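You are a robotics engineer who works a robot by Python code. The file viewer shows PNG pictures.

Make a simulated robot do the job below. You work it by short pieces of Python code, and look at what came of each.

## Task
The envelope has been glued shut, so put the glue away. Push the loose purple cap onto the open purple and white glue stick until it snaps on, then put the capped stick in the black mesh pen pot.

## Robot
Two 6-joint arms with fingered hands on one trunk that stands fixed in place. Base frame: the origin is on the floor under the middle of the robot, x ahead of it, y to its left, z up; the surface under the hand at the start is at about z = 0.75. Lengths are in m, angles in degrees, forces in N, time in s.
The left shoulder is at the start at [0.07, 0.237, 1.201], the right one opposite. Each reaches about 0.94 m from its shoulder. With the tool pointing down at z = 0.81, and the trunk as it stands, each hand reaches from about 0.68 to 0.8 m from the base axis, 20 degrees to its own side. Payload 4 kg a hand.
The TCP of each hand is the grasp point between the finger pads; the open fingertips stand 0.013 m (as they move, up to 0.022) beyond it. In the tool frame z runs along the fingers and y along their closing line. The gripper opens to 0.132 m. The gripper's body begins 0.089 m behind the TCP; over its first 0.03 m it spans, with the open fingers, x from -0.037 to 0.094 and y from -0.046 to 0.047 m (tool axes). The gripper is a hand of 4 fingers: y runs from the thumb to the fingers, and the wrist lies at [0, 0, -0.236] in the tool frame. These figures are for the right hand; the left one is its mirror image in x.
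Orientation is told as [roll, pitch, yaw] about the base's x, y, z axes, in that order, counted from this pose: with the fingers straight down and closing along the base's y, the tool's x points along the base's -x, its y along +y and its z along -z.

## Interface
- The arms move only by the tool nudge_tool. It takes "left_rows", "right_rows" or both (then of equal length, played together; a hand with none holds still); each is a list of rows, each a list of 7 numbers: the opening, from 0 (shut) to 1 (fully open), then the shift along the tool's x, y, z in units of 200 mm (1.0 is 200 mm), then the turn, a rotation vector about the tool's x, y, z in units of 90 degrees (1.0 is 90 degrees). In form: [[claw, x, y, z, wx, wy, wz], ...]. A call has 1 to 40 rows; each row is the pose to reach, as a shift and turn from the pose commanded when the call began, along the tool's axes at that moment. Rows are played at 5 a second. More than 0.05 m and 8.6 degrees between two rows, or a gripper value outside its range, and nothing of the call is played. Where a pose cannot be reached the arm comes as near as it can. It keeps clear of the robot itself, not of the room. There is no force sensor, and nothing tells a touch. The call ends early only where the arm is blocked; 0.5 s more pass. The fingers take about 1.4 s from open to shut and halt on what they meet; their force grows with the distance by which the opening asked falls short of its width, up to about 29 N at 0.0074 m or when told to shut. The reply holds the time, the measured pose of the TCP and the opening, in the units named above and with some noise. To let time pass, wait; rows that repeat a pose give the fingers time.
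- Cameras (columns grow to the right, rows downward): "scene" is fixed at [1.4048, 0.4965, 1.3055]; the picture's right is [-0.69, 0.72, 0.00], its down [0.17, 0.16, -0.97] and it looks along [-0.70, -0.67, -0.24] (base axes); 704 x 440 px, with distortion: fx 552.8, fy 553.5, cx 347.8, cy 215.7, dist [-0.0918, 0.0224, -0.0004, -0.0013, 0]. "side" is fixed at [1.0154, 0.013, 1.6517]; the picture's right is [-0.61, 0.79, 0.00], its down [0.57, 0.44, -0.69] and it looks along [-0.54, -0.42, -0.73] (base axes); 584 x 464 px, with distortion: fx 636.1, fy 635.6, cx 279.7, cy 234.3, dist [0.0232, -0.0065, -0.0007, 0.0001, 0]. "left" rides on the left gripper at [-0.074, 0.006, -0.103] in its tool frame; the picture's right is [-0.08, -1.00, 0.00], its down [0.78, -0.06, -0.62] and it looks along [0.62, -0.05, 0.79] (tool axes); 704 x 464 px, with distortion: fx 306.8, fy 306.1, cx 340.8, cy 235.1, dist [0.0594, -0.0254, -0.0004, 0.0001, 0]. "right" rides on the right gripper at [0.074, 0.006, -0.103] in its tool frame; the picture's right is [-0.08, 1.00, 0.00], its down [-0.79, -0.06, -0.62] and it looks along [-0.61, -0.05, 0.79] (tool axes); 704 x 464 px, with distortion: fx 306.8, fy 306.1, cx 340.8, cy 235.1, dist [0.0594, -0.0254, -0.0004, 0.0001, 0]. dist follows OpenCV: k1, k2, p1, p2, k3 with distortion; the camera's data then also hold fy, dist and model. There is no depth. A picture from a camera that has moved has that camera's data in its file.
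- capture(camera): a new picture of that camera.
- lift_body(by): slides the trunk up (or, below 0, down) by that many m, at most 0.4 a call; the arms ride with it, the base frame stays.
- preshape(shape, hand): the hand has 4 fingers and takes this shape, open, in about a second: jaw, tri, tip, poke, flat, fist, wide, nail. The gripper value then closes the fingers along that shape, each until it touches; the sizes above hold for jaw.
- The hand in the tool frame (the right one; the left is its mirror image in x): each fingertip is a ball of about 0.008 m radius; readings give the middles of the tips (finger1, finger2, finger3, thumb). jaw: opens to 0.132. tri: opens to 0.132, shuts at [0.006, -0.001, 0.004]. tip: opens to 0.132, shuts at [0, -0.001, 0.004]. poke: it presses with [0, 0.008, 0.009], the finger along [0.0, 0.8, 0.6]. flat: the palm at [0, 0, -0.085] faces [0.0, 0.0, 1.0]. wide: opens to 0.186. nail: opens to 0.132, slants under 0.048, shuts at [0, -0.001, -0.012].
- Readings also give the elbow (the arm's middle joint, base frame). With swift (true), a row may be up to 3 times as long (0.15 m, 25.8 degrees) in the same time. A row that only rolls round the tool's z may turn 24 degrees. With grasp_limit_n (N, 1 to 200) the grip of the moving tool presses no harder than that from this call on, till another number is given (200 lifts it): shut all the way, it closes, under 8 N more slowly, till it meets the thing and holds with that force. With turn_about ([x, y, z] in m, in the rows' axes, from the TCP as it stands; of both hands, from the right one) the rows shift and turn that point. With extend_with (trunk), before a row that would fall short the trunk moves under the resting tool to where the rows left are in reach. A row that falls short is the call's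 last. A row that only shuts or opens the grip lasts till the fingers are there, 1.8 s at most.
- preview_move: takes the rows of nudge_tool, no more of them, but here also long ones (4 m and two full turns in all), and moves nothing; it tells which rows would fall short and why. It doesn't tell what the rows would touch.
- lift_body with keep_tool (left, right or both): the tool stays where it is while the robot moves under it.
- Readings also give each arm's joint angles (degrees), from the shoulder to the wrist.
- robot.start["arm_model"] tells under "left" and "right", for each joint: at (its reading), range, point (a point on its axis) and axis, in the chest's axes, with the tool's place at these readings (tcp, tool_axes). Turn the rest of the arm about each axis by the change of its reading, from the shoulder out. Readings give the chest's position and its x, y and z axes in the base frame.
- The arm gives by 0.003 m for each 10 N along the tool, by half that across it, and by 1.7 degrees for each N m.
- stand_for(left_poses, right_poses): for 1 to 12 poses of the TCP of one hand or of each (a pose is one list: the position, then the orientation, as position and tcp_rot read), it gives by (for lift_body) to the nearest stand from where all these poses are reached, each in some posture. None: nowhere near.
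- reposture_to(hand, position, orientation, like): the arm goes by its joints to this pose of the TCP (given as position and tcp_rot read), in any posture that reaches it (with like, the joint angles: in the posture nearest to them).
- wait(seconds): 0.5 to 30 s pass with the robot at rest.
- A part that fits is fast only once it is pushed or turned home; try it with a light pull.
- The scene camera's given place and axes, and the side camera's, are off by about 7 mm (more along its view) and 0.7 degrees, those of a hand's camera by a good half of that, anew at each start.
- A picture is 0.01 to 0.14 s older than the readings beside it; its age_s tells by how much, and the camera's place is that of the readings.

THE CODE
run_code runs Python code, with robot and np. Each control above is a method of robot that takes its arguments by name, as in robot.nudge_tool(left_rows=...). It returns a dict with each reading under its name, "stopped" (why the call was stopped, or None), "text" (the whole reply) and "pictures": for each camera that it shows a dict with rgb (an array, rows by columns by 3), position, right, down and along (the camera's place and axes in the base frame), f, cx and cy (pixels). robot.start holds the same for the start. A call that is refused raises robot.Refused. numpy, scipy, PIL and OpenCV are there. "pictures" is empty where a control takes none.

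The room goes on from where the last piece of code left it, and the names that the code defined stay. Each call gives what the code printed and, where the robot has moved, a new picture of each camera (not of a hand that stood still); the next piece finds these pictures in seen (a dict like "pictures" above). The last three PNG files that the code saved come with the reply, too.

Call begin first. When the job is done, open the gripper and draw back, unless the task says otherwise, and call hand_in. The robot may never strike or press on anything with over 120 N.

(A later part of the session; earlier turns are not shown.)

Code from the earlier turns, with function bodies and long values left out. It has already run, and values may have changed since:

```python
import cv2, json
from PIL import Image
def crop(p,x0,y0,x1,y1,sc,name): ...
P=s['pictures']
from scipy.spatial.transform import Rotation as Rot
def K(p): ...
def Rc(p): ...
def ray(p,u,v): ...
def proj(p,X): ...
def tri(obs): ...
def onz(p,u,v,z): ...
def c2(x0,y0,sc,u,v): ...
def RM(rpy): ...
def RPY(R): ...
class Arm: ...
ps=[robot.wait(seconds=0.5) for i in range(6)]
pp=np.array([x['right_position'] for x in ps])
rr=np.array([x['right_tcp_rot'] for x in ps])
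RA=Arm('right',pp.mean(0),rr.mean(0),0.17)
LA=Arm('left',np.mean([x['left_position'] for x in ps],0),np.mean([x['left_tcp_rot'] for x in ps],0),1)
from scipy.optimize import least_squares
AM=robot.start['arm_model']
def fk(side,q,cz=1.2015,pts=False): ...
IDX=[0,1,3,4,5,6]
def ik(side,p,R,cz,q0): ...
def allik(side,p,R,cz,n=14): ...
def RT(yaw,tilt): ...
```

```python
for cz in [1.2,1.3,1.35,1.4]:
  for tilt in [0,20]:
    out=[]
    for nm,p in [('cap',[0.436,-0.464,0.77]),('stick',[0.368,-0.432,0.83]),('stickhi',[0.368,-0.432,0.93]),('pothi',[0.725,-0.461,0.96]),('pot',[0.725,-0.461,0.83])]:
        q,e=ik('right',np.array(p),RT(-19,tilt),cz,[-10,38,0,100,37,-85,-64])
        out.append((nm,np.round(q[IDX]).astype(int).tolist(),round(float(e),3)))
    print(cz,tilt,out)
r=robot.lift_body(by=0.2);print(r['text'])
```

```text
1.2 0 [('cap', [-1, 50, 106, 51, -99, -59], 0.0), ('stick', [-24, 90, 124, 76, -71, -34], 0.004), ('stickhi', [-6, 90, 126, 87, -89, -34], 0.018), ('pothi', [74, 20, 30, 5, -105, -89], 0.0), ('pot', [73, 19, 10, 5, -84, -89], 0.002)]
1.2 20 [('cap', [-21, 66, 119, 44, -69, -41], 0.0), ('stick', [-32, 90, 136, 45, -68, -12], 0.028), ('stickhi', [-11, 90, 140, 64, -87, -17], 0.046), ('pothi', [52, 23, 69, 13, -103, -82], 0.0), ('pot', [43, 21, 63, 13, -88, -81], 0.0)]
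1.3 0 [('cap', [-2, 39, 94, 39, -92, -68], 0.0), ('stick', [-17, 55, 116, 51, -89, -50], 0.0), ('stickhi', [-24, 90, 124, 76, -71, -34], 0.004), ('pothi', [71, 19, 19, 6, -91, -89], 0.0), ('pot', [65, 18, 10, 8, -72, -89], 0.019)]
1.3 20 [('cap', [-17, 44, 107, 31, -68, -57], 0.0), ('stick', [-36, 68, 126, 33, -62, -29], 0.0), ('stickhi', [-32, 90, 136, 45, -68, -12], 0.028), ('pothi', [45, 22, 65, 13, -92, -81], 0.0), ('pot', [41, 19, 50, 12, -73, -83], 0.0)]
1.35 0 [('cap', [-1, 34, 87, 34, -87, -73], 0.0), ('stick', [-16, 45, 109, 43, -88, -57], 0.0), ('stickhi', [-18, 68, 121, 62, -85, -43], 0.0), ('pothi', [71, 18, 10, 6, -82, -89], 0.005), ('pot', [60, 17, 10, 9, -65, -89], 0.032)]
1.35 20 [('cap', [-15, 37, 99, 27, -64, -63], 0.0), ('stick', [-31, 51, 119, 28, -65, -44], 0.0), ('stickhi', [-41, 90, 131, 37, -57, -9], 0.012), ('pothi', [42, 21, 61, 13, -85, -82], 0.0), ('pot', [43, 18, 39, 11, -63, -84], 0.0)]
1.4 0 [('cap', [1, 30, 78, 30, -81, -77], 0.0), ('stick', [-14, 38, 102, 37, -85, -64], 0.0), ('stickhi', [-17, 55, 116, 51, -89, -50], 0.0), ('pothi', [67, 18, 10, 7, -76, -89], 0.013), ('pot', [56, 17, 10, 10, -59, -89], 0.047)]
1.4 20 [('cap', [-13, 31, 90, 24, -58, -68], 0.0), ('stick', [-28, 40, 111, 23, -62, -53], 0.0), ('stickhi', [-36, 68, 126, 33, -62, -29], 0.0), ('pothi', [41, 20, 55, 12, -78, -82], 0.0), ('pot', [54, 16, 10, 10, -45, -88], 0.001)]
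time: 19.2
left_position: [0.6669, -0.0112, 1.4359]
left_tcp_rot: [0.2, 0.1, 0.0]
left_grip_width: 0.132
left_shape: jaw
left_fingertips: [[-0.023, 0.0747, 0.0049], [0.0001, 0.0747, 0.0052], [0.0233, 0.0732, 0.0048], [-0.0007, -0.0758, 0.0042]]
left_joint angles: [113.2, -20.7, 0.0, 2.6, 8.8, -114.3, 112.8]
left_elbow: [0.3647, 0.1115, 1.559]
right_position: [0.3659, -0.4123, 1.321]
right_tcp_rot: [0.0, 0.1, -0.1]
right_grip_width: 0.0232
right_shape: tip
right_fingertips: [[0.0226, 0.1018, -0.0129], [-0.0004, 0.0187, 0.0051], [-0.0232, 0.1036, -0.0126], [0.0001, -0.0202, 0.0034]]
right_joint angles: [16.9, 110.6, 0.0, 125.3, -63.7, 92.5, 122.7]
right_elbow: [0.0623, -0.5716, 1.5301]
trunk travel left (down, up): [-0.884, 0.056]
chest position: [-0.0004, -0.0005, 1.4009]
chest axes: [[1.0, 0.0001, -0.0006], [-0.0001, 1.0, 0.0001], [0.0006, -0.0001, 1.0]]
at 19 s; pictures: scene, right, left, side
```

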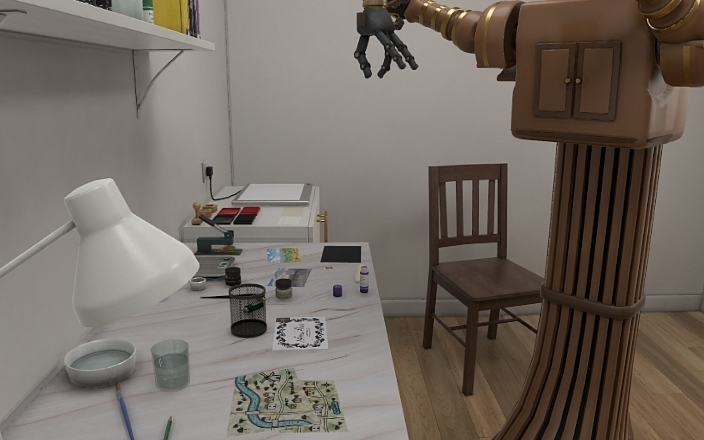

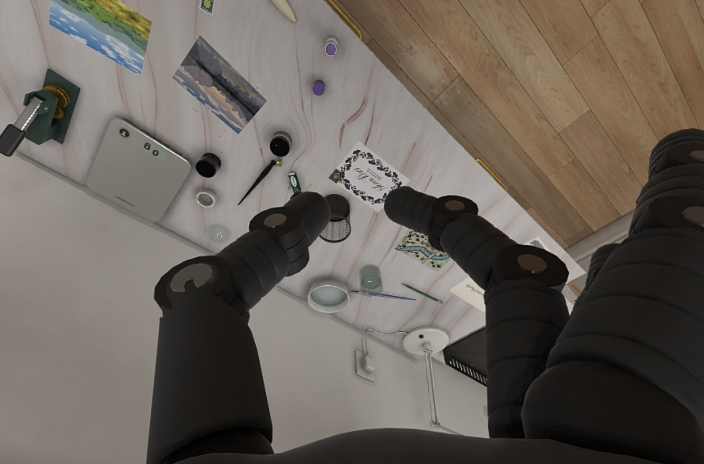

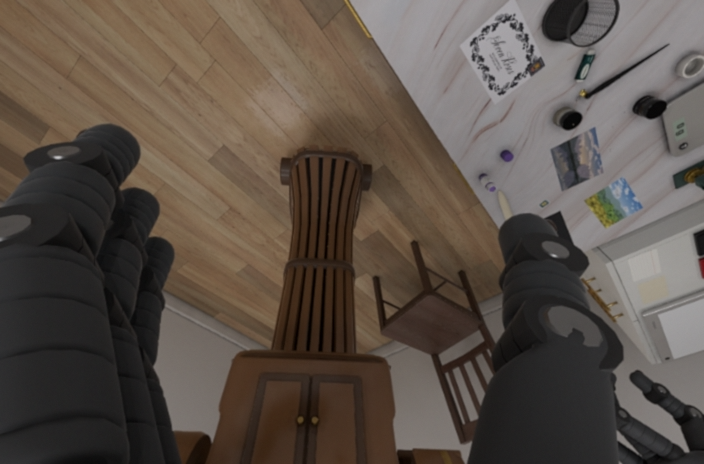

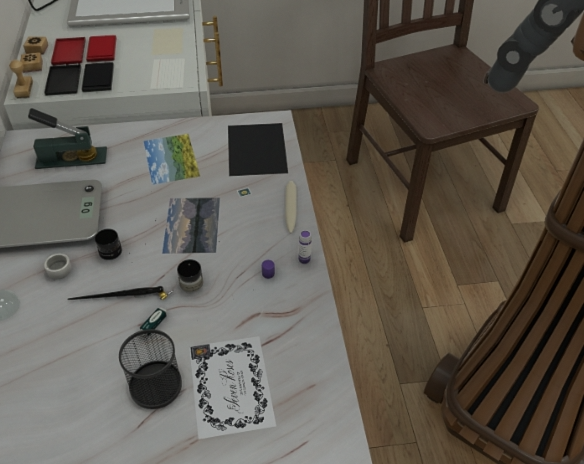

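```python
q,e=ik('right',np.array([0.45,-0.45,1.02]),RT(-19,0),1.4,[-10,50,0,110,50,-90,-50]);print(q,e)
r=robot.reposture_to(hand='right',position=[0.45,-0.45,1.02],orientation=[0,0,-19],like=[float(x) for x in q]);print(r['text'])
```

```text
[   5.4302   49.9174    0.      108.6394   52.8615 -107.1534  -56.1751] 3.334341575506203e-12
time: 27.4
left_position: [0.6669, -0.0105, 1.4366]
left_tcp_rot: [0.2, 0.1, 0.0]
left_grip_width: 0.132
left_shape: jaw
left_fingertips: [[-0.023, 0.0747, 0.0049], [0.0001, 0.0747, 0.0052], [0.0233, 0.0732, 0.0048], [-0.0007, -0.0758, 0.0042]]
left_joint angles: [113.5, -20.6, 0.0, 1.8, 8.8, -113.8, 112.7]
left_elbow: [0.3661, 0.1085, 1.5638]
right_position: [0.4501, -0.4497, 1.02]
right_tcp_rot: [-0.2, -0.1, -19.4]
right_grip_width: 0.0235
right_shape: tip
right_fingertips: [[0.0226, 0.1018, -0.0129], [-0.0004, 0.0187, 0.0051], [-0.0232, 0.1036, -0.0126], [0.0001, -0.0202, 0.0034]]
right_joint angles: [5.3, 49.8, 0.0, 108.9, 52.5, -107.2, -55.8]
right_elbow: [0.1209, -0.5099, 1.1753]
trunk travel left (down, up): [-0.884, 0.056]
chest position: [0.0002, -0.0005, 1.4018]
chest axes: [[1.0, 0.0, -0.0003], [0.0, 1.0, 0.0001], [0.0003, -0.0001, 1.0]]
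at 27 s; pictures: scene, right, side
```

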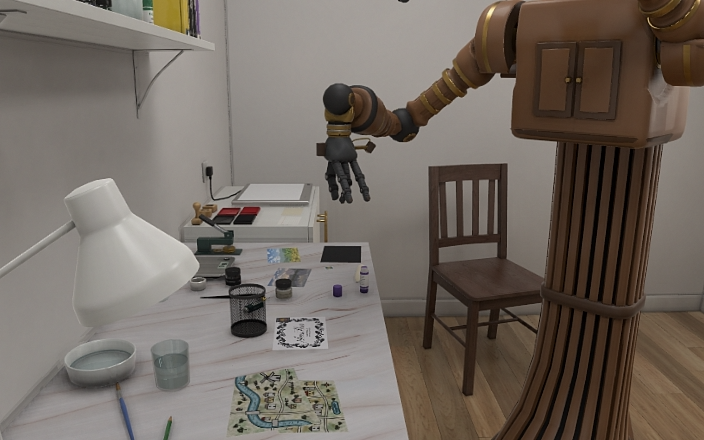

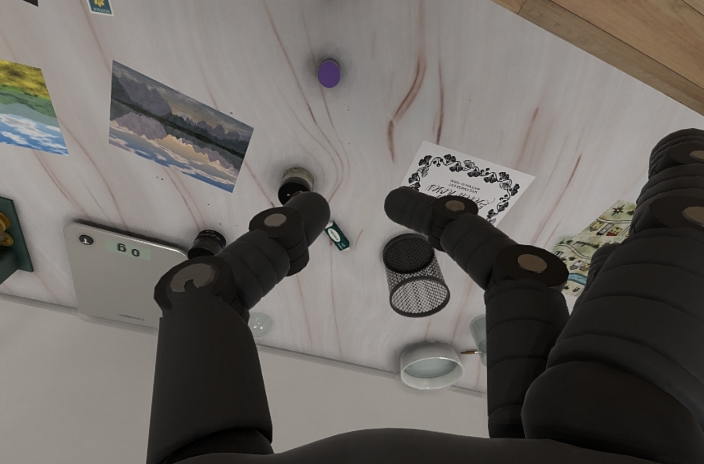

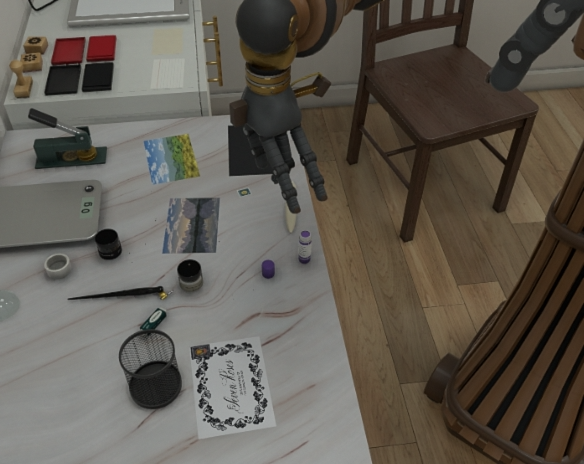

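```python
RA=Arm('right',[0.45,-0.45,1.02],[0,0,-19],0.17)
views=[]
def snap(r=None,cam='right'):
    c=robot.capture(camera=cam); p=dict(c['pictures'][cam])
    if cam+'_position' not in c: c=r
    p['tp']=np.array(c[cam+'_position']);p['tR']=RM(c[cam+'_tcp_rot']);p['tips']=c[cam+'_fingertips']
    A=RA if cam=='right' else LA
    p['cp']=A.p.copy();p['cR']=A.R.copy()
    return p
M=np.array([0.402,-0.448])
for yaw,z,back in [(-19,0.90,0.04),(30,0.89,0.03),(75,0.89,0.02),(-70,0.89,0.02),(-120,0.89,0.02),(-170,0.89,0.02),(-215,0.89,0.03)]:
    d=np.array([np.cos(np.radians(yaw)),np.sin(np.radians(yaw))])
    tgt=[*(M-back*d),z]
    # split long turns
    y0=getattr(RA,'yaw',-19)
    if abs(yaw-y0)>100: RA.go([*M,0.89],[0,0,(yaw+y0)/2],quiet=True,ang=8)
    r=RA.go(tgt,[0,0,yaw],g=0.8,hold=2,ang=8);RA.yaw=yaw
    views.append(snap(r))
im=Image.new('RGB',(704*3,464*3))
for i,v in enumerate(views): im.paste(Image.fromarray(v['rgb']),(704*(i%3),464*(i//3)))
im.save('a.png')
print(robot.capture(camera='right').keys())
```

```text
right pos [0.3644, -0.4333, 0.8993] rot [-0.2, -0.1, -19.4] w 0.1039 err mm [ 0.2  1.7 -0.7] stop None
right pos [0.3757, -0.4636, 0.8908] rot [0.1, 0.1, 30.1] w 0.1039 err mm [-0.3 -0.6  0.8] stop None
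right pos [0.3972, -0.4676, 0.891] rot [-0.1, 0.2, 75.0] w 0.1039 err mm [ 0.4 -0.3  1. ] stop None
right pos [0.395, -0.4284, 0.8898] rot [-0.1, -0.1, -70.1] w 0.1039 err mm [-0.2  0.8 -0.2] stop None
right pos [0.4107, -0.4301, 0.8907] rot [-0.1, -0.1, -119.9] w 0.1039 err mm [-1.3  0.6  0.7] stop None
right pos [0.4219, -0.4447, 0.8901] rot [0.2, -0.3, -169.9] w 0.1039 err mm [ 0.2 -0.2  0.1] stop None
right pos [0.427, -0.4646, 0.8905] rot [0.1, -0.1, 144.7] w 0.1039 err mm [0.4 0.6 0.5] stop None
dict_keys(['stopped', 'text', 'taken', 'pictures'])
at 44 s; pictures: scene, right, side
```

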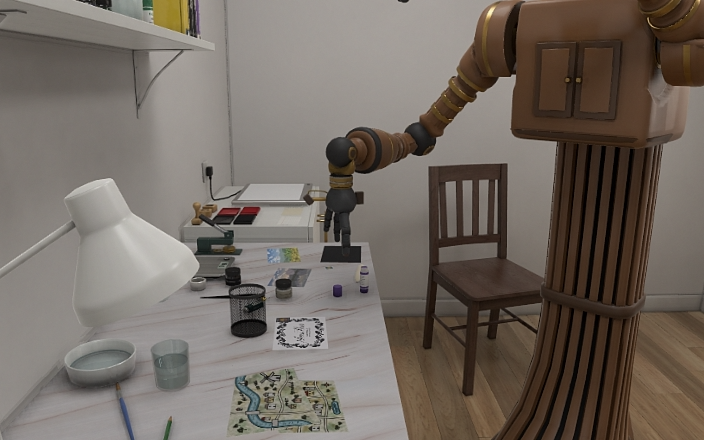

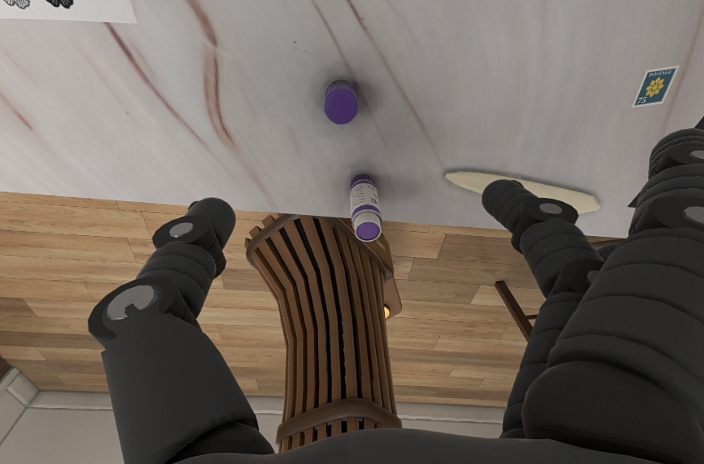

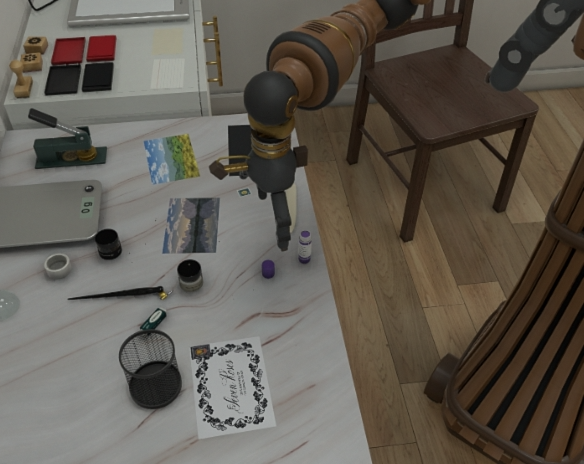

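```python
S=np.array([0.368,-0.432,0.79]);C=np.array([0.436,-0.464,0.77])
def cut(p,X,h=50,sc=4):
    u,v=np.round(proj(p,X)[0]).astype(int)
    return Image.fromarray(p['rgb']).crop((u-h,v-h,u+h,v+h)).resize((2*h*sc,2*h*sc),Image.BICUBIC)
for nm,X in (('a',S),('b',C)):
    im=Image.new('RGB',(1600,800))
    for i,v in enumerate(views): im.paste(cut(v,X),(400*(i%4),400*(i//4)))
    im.save(nm+'.png')
for v in views:
    print(v['tR'].T@(v['position']-v['tp']),Rot.from_matrix(v['tR'].T@Rc(v)).as_euler('xyz',degrees=True),v['age_s'])
```

```text
[ 0.0739  0.0055 -0.1043] [-38.0975   0.1191  94.2689] 0.127
[ 0.0735  0.0056 -0.1021] [-38.0213   0.0995  94.4567] 0.113
[ 0.0752  0.0055 -0.1021] [-38.1491   0.0462  94.4021] 0.116
[ 0.0735  0.0049 -0.1043] [-38.0175  -0.0534  94.4434] 0.108
[ 0.074   0.0067 -0.1036] [-38.2293   0.0677  94.5852] 0.127
[ 0.0734  0.0065 -0.1033] [-37.9578  -0.1213  94.4698] 0.097
[ 0.0725  0.0064 -0.1031] [-37.9997   0.0402  94.3943] 0.099
at 44 s; pictures: a.png, b.png
```

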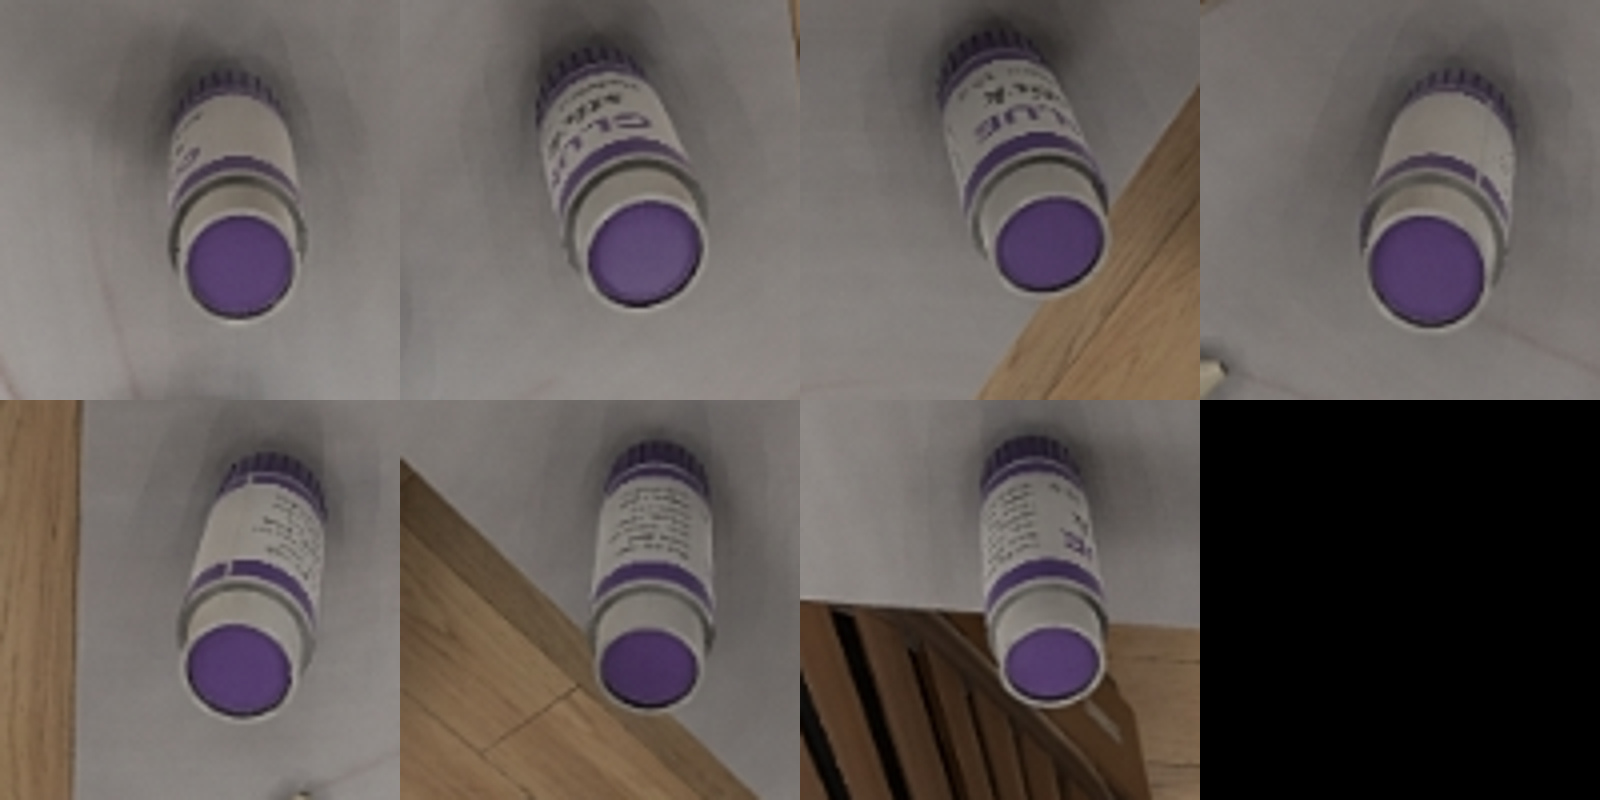

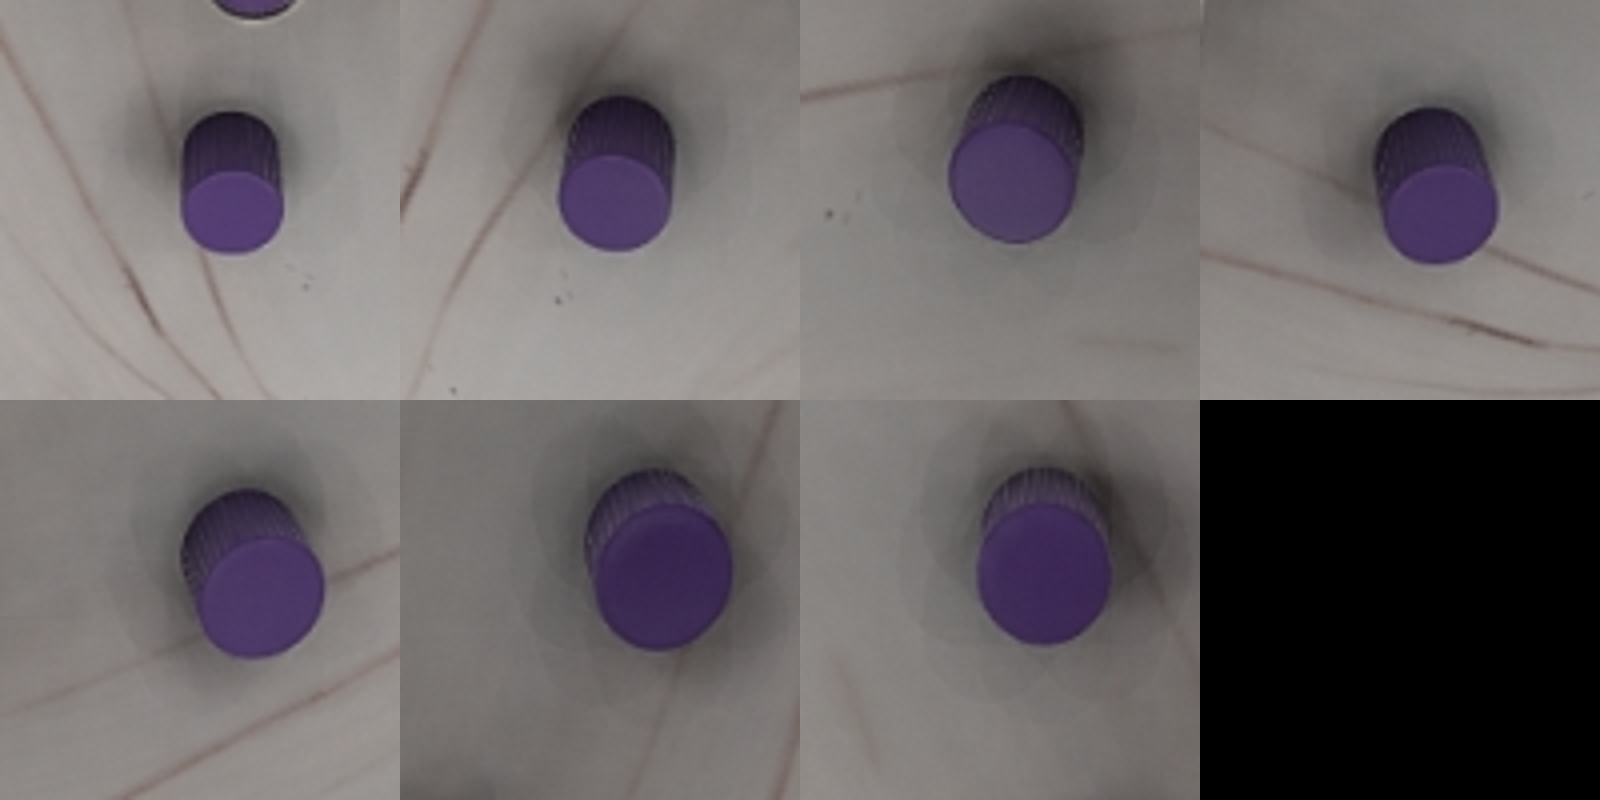

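```python
RA.go([*M,0.90],[0,0,-120],quiet=True,ang=8)
for yaw,tilt,p in [(-19,0,[0.40,-0.447,0.89]),(-19,25,[0.372,-0.436,0.885]),(-19,-25,[0.37,-0.436,0.885])]:
    print(ik('right',np.array(p),RT(yaw,tilt),1.4,[-10,50,0,110,50,-90,-50]))
    r=RA.go(p,R=RT(yaw,tilt),hold=2,ang=8);RA.yaw=yaw
    views.append(snap(r))
for roll,p in [(22,[0.37,-0.45,0.885]),(-22,[0.38,-0.42,0.895])]:
    R=RM([roll,0,-19])
    print(ik('right',np.array(p),R,1.4,[-10,50,0,110,50,-90,-50]))
im=Image.new('RGB',(704*2,464*2))
for i,v in enumerate(views[7:]): im.paste(Image.fromarray(v['rgb']),(704*(i%2),464*(i//2)))
im.save('t.png')
```

```text
(array([ -9.1854,  43.9797,   0.    , 104.5413,  43.3031, -91.3896,
       -60.9612]), np.float64(1.1102822059021605e-11))
right pos [0.4004, -0.4476, 0.8904] rot [-0.1, 0.1, -18.9] w 0.1039 err mm [ 0.4 -0.6  0.4] stop None
(array([-34.3819,  51.7942,   0.    , 120.4362,  22.2038, -59.5397,
       -39.4493]), np.float64(3.289821143243618e-13))
right pos [0.372, -0.4358, 0.8848] rot [-0.2, -25.1, -19.1] w 0.1039 err mm [ 0.   0.2 -0.2] stop None
(array([   3.5033,   35.7577,    0.    ,   88.3119,   44.3329, -115.    ,
        -69.8114]), np.float64(0.003266695403856037))
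right pos [0.3703, -0.4376, 0.8829] rot [0.3, 24.3, -18.7] w 0.1039 err mm [ 0.3 -1.6 -2.1] stop None
(array([-25.7824,  63.3892,   0.    ,  99.6042,  82.1357, -60.006 ,
       -71.612 ]), np.float64(7.188489005859107e-10))
(array([  -5.1917,   21.373 ,    0.    ,  109.587 ,    0.6677, -111.7582,
        -70.2302]), np.float64(1.2089672484585867e-10))
at 54 s; pictures: scene, right, side, t.png
```

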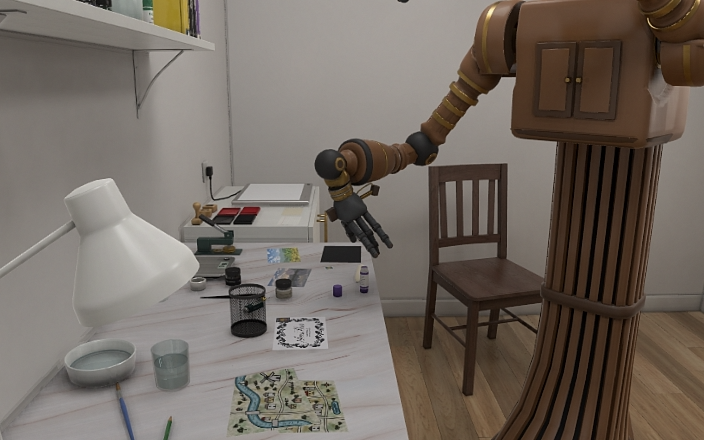

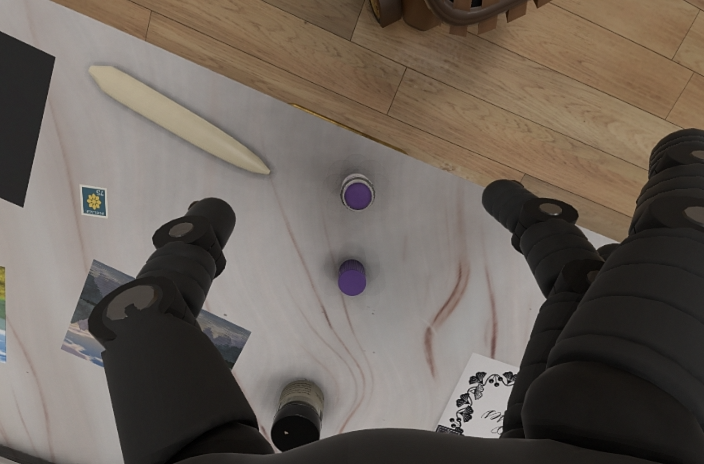

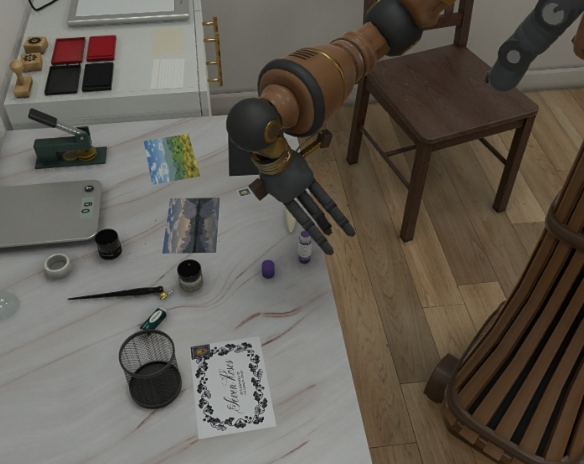

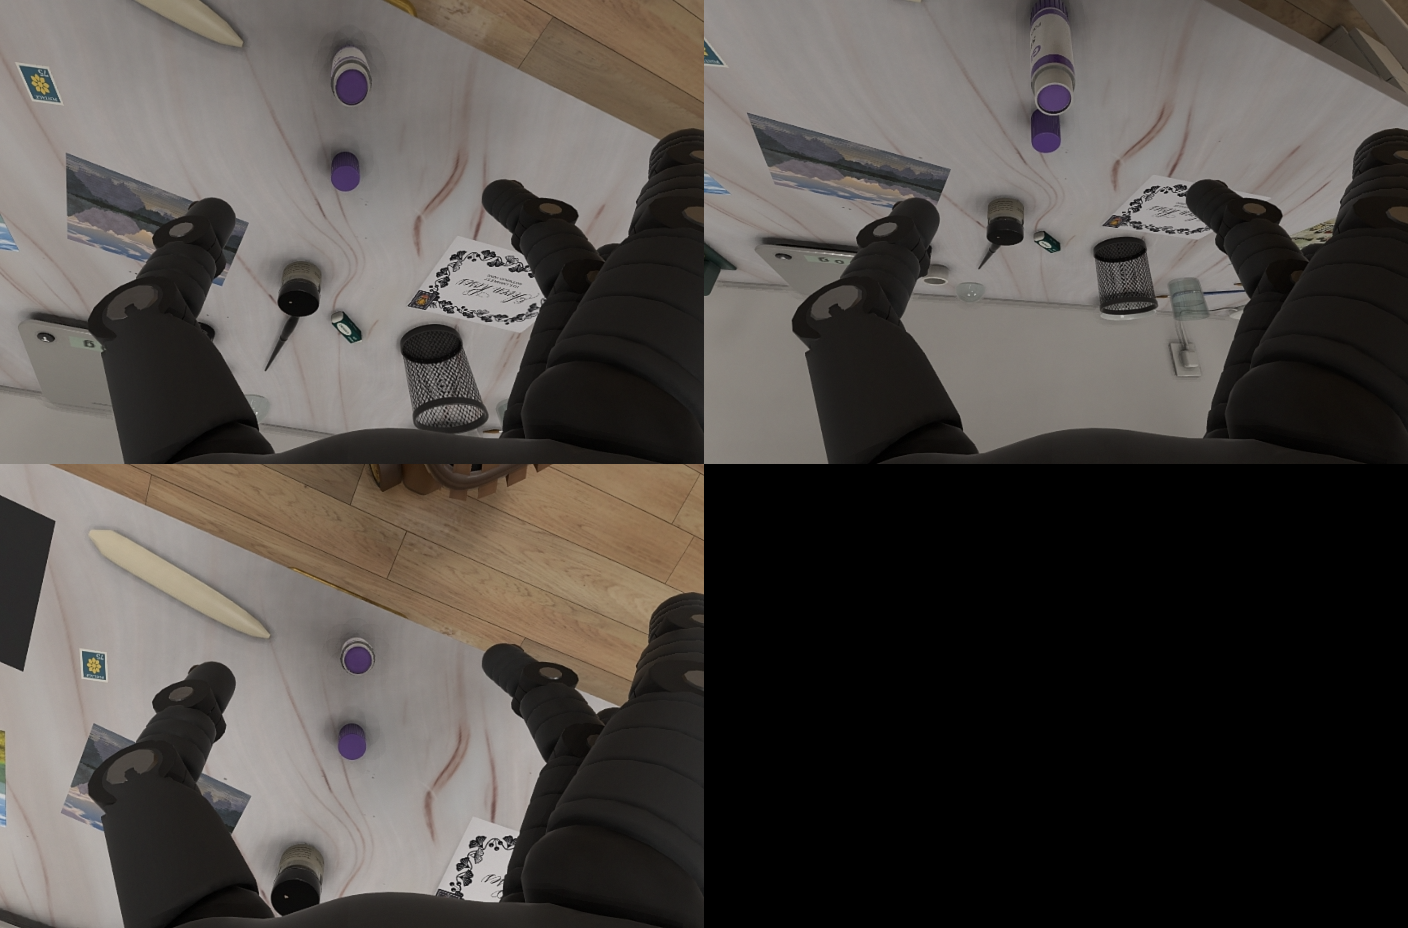

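```python
r=RA.go([0.42,-0.455,0.89],R=RT(-19,0),hold=2);views.append(snap(r))
from scipy.ndimage import map_coordinates,gaussian_filter
def corr(p,h):
    q=dict(p);R=Rc(p);U,_,Vt=np.linalg.svd(R);R=U@Vt
    q['position']=p['position']+R@h[:3];R=R@Rot.from_rotvec(h[3:6]).as_matrix()
    q['right'],q['down'],q['along']=R.T;return q
th=np.linspace(0,2*np.pi,48,endpoint=False)
def circ(x,y,z,r): return np.c_[x+r*np.cos(th),y+r*np.sin(th),np.full(len(th),z)]
def blob(p,X,rad=30):
    im=p['rgb'].astype(float);m=((im[...,2]-im[...,1])>12).astype(np.uint8)
    n,l,st,ce=cv2.connectedComponentsWithStats(m)
    u=proj(p,X)[0];ok=[i for i in range(1,n) if st[i,4]>150]
    i=min(ok,key=lambda i:np.linalg.norm(ce[i]-u));return ce[i],st[i]
obs=[]
for i,v in enumerate(views):
    a,sa=blob(v,[0.368,-0.432,0.829]);b,sb=blob(v,C);obs.append((a,b));print(i,a,sa[2:],b,sb[2:])
def f(x):
    res=[]
    for i,(v,(a,b)) in enumerate(zip(views,obs)):
        q=corr(v,x[:6]);res+=list(proj(q,x[6:9])[0]-a)
        if i!=8: res+=list(0.3*(proj(q,x[9:12])[0]-b))
    return np.r_[res,x[:3]/0.004*.3,x[3:6]/0.007*.3]
s=least_squares(f,np.r_[np.zeros(6),0.368,-0.432,0.829,C],loss='soft_l1',f_scale=.5);print(s.x,np.round(s.fun,1));X0=s.x
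```

```text
right pos [0.4199, -0.4549, 0.8893] rot [0.1, 0.1, -18.9] w 0.1039 err mm [-0.1  0.1 -0.7] stop None
0 [354.4837 148.8298] [ 26  25 523] [348.5273 204.4818] [ 27  35 768]
1 [397.5277 157.5581] [ 28  26 559] [311.7475 185.178 ] [ 29  38 899]
2 [407.7267 180.2373] [ 26  23 472] [297.5858 138.7085] [  33   41 1043]
3 [308.5184 144.796 ] [ 28  27 598] [387.6553 177.286 ] [ 31  39 937]
4 [301.3673 185.75  ] [ 26  22 452] [405.9695 135.9581] [  35   42 1146]
5 [328.9237 217.1864] [ 23  19 354] [384.1244  96.4011] [  37   45 1294]
6 [367.319  230.2914] [ 23  18 326] [340.3265 103.3608] [  34   43 1167]
7 [351.2421  86.3937] [ 31  34 851] [344.9751 172.5098] [ 29  39 922]
8 [349.6634  97.5828] [ 33  28 719] [340.8565 132.6276] [  30   44 1066]
9 [357.4613 195.4542] [ 26  26 568] [351.6151 278.7116] [ 29  35 808]
10 [351.1194  36.262 ] [  35   42 1122] [344.3659 147.3412] [ 32  39 973]
[-0.005   0.0038 -0.0002  0.0018 -0.0052 -0.0028  0.3696 -0.4352  0.8191
  0.4384 -0.4672  0.7658] [-3.4 -0.3 -0.6  0.1 -0.5  0.4  0.1  0.2  0.8  1.   0.4  0.1  0.3  0.4
  0.1  0.2  0.3  0.3  0.   0.2 -1.1 -0.1 -0.2 -0.1 -0.  -0.7  0.1 -0.7
 -0.7  0.7 -0.   0.2  0.2 -0.4  0.5 -0.4  0.2 -0.4  0.1 -0.4  0.2 -0.2
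 -0.4  0.3 -0.   0.1 -0.2 -0.1]
at 55 s; pictures: scene, right, side
```

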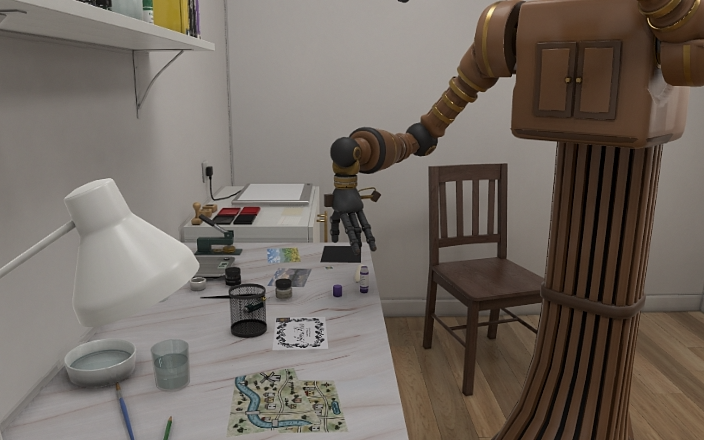

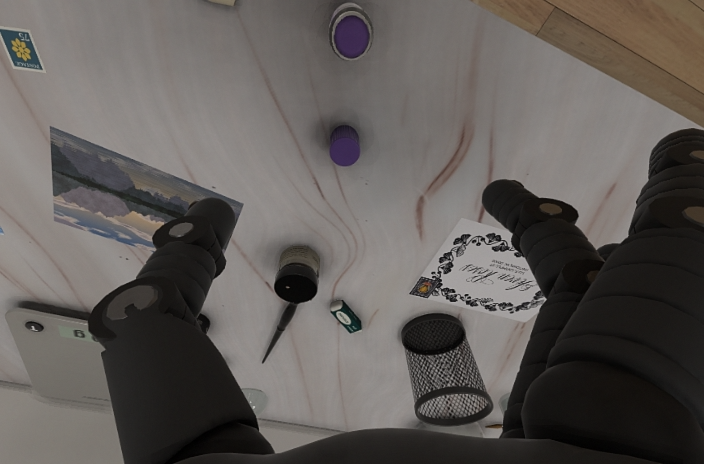

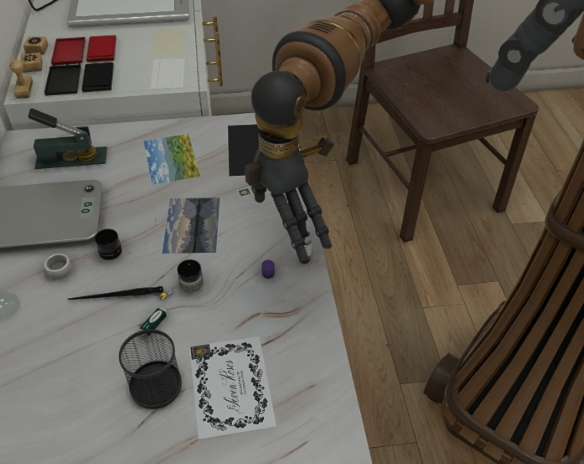

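```python
def sil(p,x,y,z0,z1,r,axis=None):
    # silhouette sample points (3D param) of a vertical cylinder: returns angles, heights
    pts=np.r_[circ(x,y,z0,r),circ(x,y,z1,r)];uv=proj(p,pts)
    hull=cv2.convexHull(uv.astype(np.float32),returnPoints=False)[:,0]
    return hull,uv
def edge(img,uv,nrm,w=3,sign=1):
    t=np.arange(-w,w+.01,.1)
    pr=map_coordinates(img,[uv[1]+t*nrm[1],uv[0]+t*nrm[0]],order=3,mode='nearest')
    g=np.gradient(pr)*sign;i=np.argmax(g);return uv+t[i]*nrm,g[i]*10,(0<i<len(t)-1)
def normals(uv):
    d=np.roll(uv,-1,0)-np.roll(uv,1,0);n=np.c_[d[:,1],-d[:,0]];n/=np.linalg.norm(n,axis=1)[:,None]
    if np.sum((uv-uv.mean(0))*n)<0:n=-n
    return n
def meas(v,q,x):
    G=gaussian_filter(v['rgb'][...,1].astype(float),0.5);out=[]
    sx,sy,sz,sr,cx,cy,c0,c1,cr=x
    uv=proj(q,circ(sx,sy,sz,sr));n=normals(uv)
    for k in range(0,48,2):
        e,g,ok=edge(G,uv[k],n[k])
        if ok and g>8: out.append((0,k,e,n[k]))
    hull,uv=sil(q,cx,cy,c0,c1,cr);n=np.r_[normals(uv[:48]),normals(uv[48:])]
    for k in hull[::2]:
        e,g,ok=edge(G,uv[k],n[k])
        if ok and g>8: out.append((1+k//48,k%48,e,n[k]))
    return out
def mres(q,x,m):
    sx,sy,sz,sr,cx,cy,c0,c1,cr=x
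    U=proj(q,np.r_[circ(sx,sy,sz,sr),circ(cx,cy,c0,cr),circ(cx,cy,c1,cr)])
    return [float((U[a*48+k]-e)@n) for a,k,e,n in m]
h=X0[:6].copy();ob=np.r_[X0[6:9],0.0085,X0[9:11],0.753,0.778,0.0112];dv=np.zeros((len(views),6))
def vc(i,h,dv): return corr(corr(views[i],h),dv[i])
for it in range(3):
    ms=[meas(v,vc(i,h,dv),ob) for i,v in enumerate(views)]
    ms[8]=[m for m in ms[8] if m[0]!=1 and not (m[0]==0 and m[3][1]>0.5)]
    def f(x):
        d=x[15:].reshape(-1,6);res=[]
        for i in range(len(views)): res+=mres(vc(i,x[:6],d),x[6:15],ms[i])
        return np.r_[np.array(res)/0.5,x[:3]/0.004,x[3:6]/0.007,(d/np.array([.0005]*3+[.002]*3)).ravel()]
    s=least_squares(f,np.r_[h,ob,dv.ravel()],loss='soft_l1',x_scale=0.001,max_nfev=12)
    h=s.x[:6];ob=s.x[6:15];dv=s.x[15:].reshape(-1,6);print(h,ob,np.std(s.fun))
print(np.round(dv*1000,1))
print(np.sqrt(np.diag(np.linalg.inv(s.jac.T@s.jac)))[:15]*1000)
for v in views: print(np.round((v['position']-(v['cp']+v['cR']@[0.074,0.006,-0.103]))*1000,1),np.round((v['tp']-v['cp'])*1000,1))
```

```text
[-0.0064  0.0026  0.0003 -0.005   0.0012  0.0004] [ 0.37   -0.4353  0.8209  0.0084  0.4379 -0.4669  0.7523  0.7777  0.0113] 0.5060831187149747
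[-0.0064  0.0028  0.0001 -0.0034  0.0009  0.0001] [ 0.3699 -0.4353  0.8205  0.0085  0.438  -0.4669  0.7514  0.7769  0.0114] 0.3796402961358386
[-0.0063  0.0028  0.0001 -0.0035  0.0008  0.0002] [ 0.3699 -0.4353  0.8206  0.0085  0.438  -0.4669  0.7514  0.7769  0.0114] 0.37344013837406415
[[-1.7 -0.1 -0.1  0.1 -1.7 -0.6]
 [-0.1  0.1 -0.  -1.  -0.3 -0.5]
 [ 0.3  0.4 -0.1 -0.4  0.6  1.3]
 [ 0.2  0.1  0.3 -0.2  0.   0.1]
 [ 0.1 -0.   0.6 -0.4 -0.1 -0.3]
 [-0.4 -0.1  0.1  0.  -1.2  0.6]
 [-0.1 -0.2 -0.4  1.3 -0.1  0.5]
 [-0.1  0.2 -0.  -0.1 -0.6 -0.2]
 [ 0.3 -0.  -0.1 -0.1  0.5  0.3]
 [ 0.2 -0.1  0.3  1.1  1.5 -0.6]
 [ 0.  -0.1 -0.7 -0.3  1.5 -0.4]]
[0.5693 0.8318 1.7913 3.0367 3.3692 3.9147 0.4629 0.3461 1.3416 0.1015
 0.5037 0.3741 2.1452 1.8842 0.1536]
[0.3 2.  0.5] [ 0.2  1.7 -0.7]
[ 0.6 -0.9  0. ] [-0.3 -0.6  0.8]
[ 0.5 -1.2  0.4] [ 0.4 -0.3  1. ]
[-0.8  0.2  1. ] [-0.2  0.8 -0.2]
[-0.6  0.4  1.2] [-1.3  0.6  0.7]
[ 0.2 -0.2  0. ] [ 0.2 -0.2  0.1]
[-1.1  0.9  0.5] [0.4 0.6 0.5]
[-0.3 -0.6  0.1] [ 0.4 -0.6  0.4]
[-0.3 -0.5  0.6] [ 0.   0.2 -0.2]
[-2.1 -2.1  0.2] [ 0.3 -1.6 -2.1]
[ 0.3 -1.4  1.1] [-0.1  0.1 -0.7]
at 55 s; pictures: none, as the robot has not moved
```

```python
Rtc=Rot.from_matrix(np.array([v['tR'].T@Rc(v) for v in views])).mean().as_matrix();ptc=np.mean([v['tR'].T@(v['position']-v['tp']) for v in views],0);print(ptc,Rtc)
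def atpose(v,p,R):
    q=dict(v);q['position']=p+R@ptc;q['right'],q['down'],q['along']=(R@Rtc).T;return q
for i,v in enumerate(views):
    q=vc(i,h,dv)
    out=[]
    for alt in (v,atpose(v,v['cp'],v['cR']),atpose(v,v['tp'],v['tR'])):
        a=corr(alt,h);out.append(np.round((proj(a,ob[:3])-proj(q,ob[:3]))[0],1))
    print(i,out)
def draw(q,curves,X,hh=50,sc=6):
    u,v=np.round(proj(q,X)[0]).astype(int)
    im=np.array(Image.fromarray(q['rgb']).crop((u-hh,v-hh,u+hh,v+hh)).resize((2*hh*sc,2*hh*sc),Image.BICUBIC))
    for c in curves:
        for w in (proj(q,c)-[u-hh,v-hh]+.5)*sc-.5: cv2.circle(im,(int(round(w[0])),int(round(w[1]))),1,(0,255,0),-1)
    return im
sx,sy=ob[:2]
cur=[circ(sx,sy,0.8215,0.0097),circ(sx,sy,0.808,0.0112),circ(sx,sy,0.7515,0.0108)]
Image.fromarray(np.hstack([draw(vc(i,h,dv),cur,[sx,sy,0.795],55,5) for i in (8,6,5)])).save('a.png')
```

```text
[ 0.0739  0.0056 -0.1036] [[-0.0777 -0.785  -0.6147]
 [ 0.997  -0.0614 -0.0476]
 [-0.0004 -0.6165  0.7874]]
0 [array([-3.2, -0.3]), array([-0.4, -0.3]), array([-2.5,  0.6])]
1 [array([-0.4,  0.4]), array([-0.5, -0.8]), array([-0.4, -0.2])]
2 [array([0.8, 0.9]), array([-0.1, -1.3]), array([ 0.5, -1.5])]
3 [array([0.5, 0.3]), array([-1.3,  0.1]), array([-1.1,  1.5])]
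4 [array([0.2, 0.3]), array([-0.7,  2.2]), array([1.6, 0.9])]
5 [array([-0.9, -0.2]), array([0.6, 0. ]), array([-0.2, -0.4])]
6 [array([-0.1, -0.7]), array([-0. ,  0.9]), array([1.3, 0.1])]
7 [array([-0.5,  0.5]), array([-0.9, -0.1]), array([ 0.2, -1.4])]
8 [array([ 0.9, -0. ]), array([-0.8,  0.8]), array([-0.7,  1. ])]
9 [array([ 0.7, -0.5]), array([-2.2,  0.4]), array([-0.4, -1.9])]
10 [array([ 0.5, -1.1]), array([-1.1, -0.1]), array([-1.2,  0.7])]
at 55 s; pictures: a.png
```

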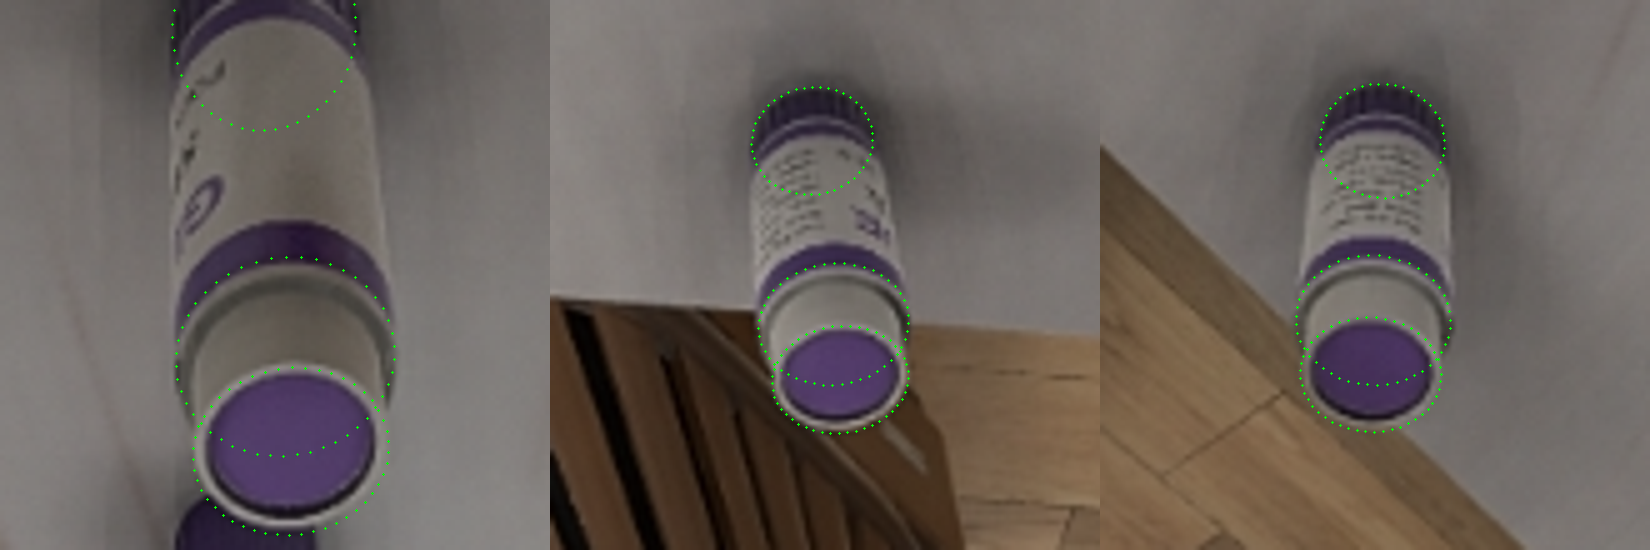

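```python
CAP=np.array([0.438,-0.4669]);STK=np.array([0.3699,-0.4353]);Rg=RT(-19,0)
def tcp_for(xy,z,off=(0,-0.0005)): 
    return np.r_[xy,z]-Rg@np.array([off[0],off[1],0])
r=RA.go(tcp_for(CAP,0.86),R=Rg,g=0.33,hold=2,step=0.02);v1=snap(r)
r=RA.go(tcp_for(CAP,0.80),R=Rg,g=0.33,hold=2,step=0.015);v2=snap(r);print(v2['tips'])
def toolcam(v): return corr(atpose(v,np.zeros(3),np.eye(3)),h)
def ball(q,c,r=0.008):
    d=np.array(c)-q['position'];d/=np.linalg.norm(d);a=np.cross(d,[0,1,0.3]);a/=np.linalg.norm(a);b=np.cross(d,a)
    return np.array(c)+r*(np.outer(np.cos(th),a)+np.outer(np.sin(th),b))
tq=toolcam(v2)
a=draw(tq,[ball(tq,v2['tips'][1]),ball(tq,v2['tips'][3])],[0,0,0.01],100,4)
q=corr(atpose(v2,v2['cp'],v2['cR']),h)
b=draw(q,[circ(*CAP,0.7514,0.0114),circ(*CAP,0.7769,0.0114)],[*CAP,0.765],50,8)
Image.fromarray(np.hstack([a,b])).save('a.png')
```

```text
right pos [0.4384, -0.4658, 0.8608] rot [0.1, 0.2, -18.9] w 0.0527 err mm [0.2 0.6 0.8] stop None
right pos [0.4378, -0.4677, 0.7996] rot [0.1, 0.2, -18.9] w 0.0432 err mm [-0.4 -1.3 -0.4] stop None
[[0.0227, 0.1007, -0.0106], [0.0004, 0.0283, 0.0048], [-0.0234, 0.1007, -0.0111], [0.0002, -0.0304, 0.0043]]
at 58 s; pictures: scene, right, side, a.png
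```

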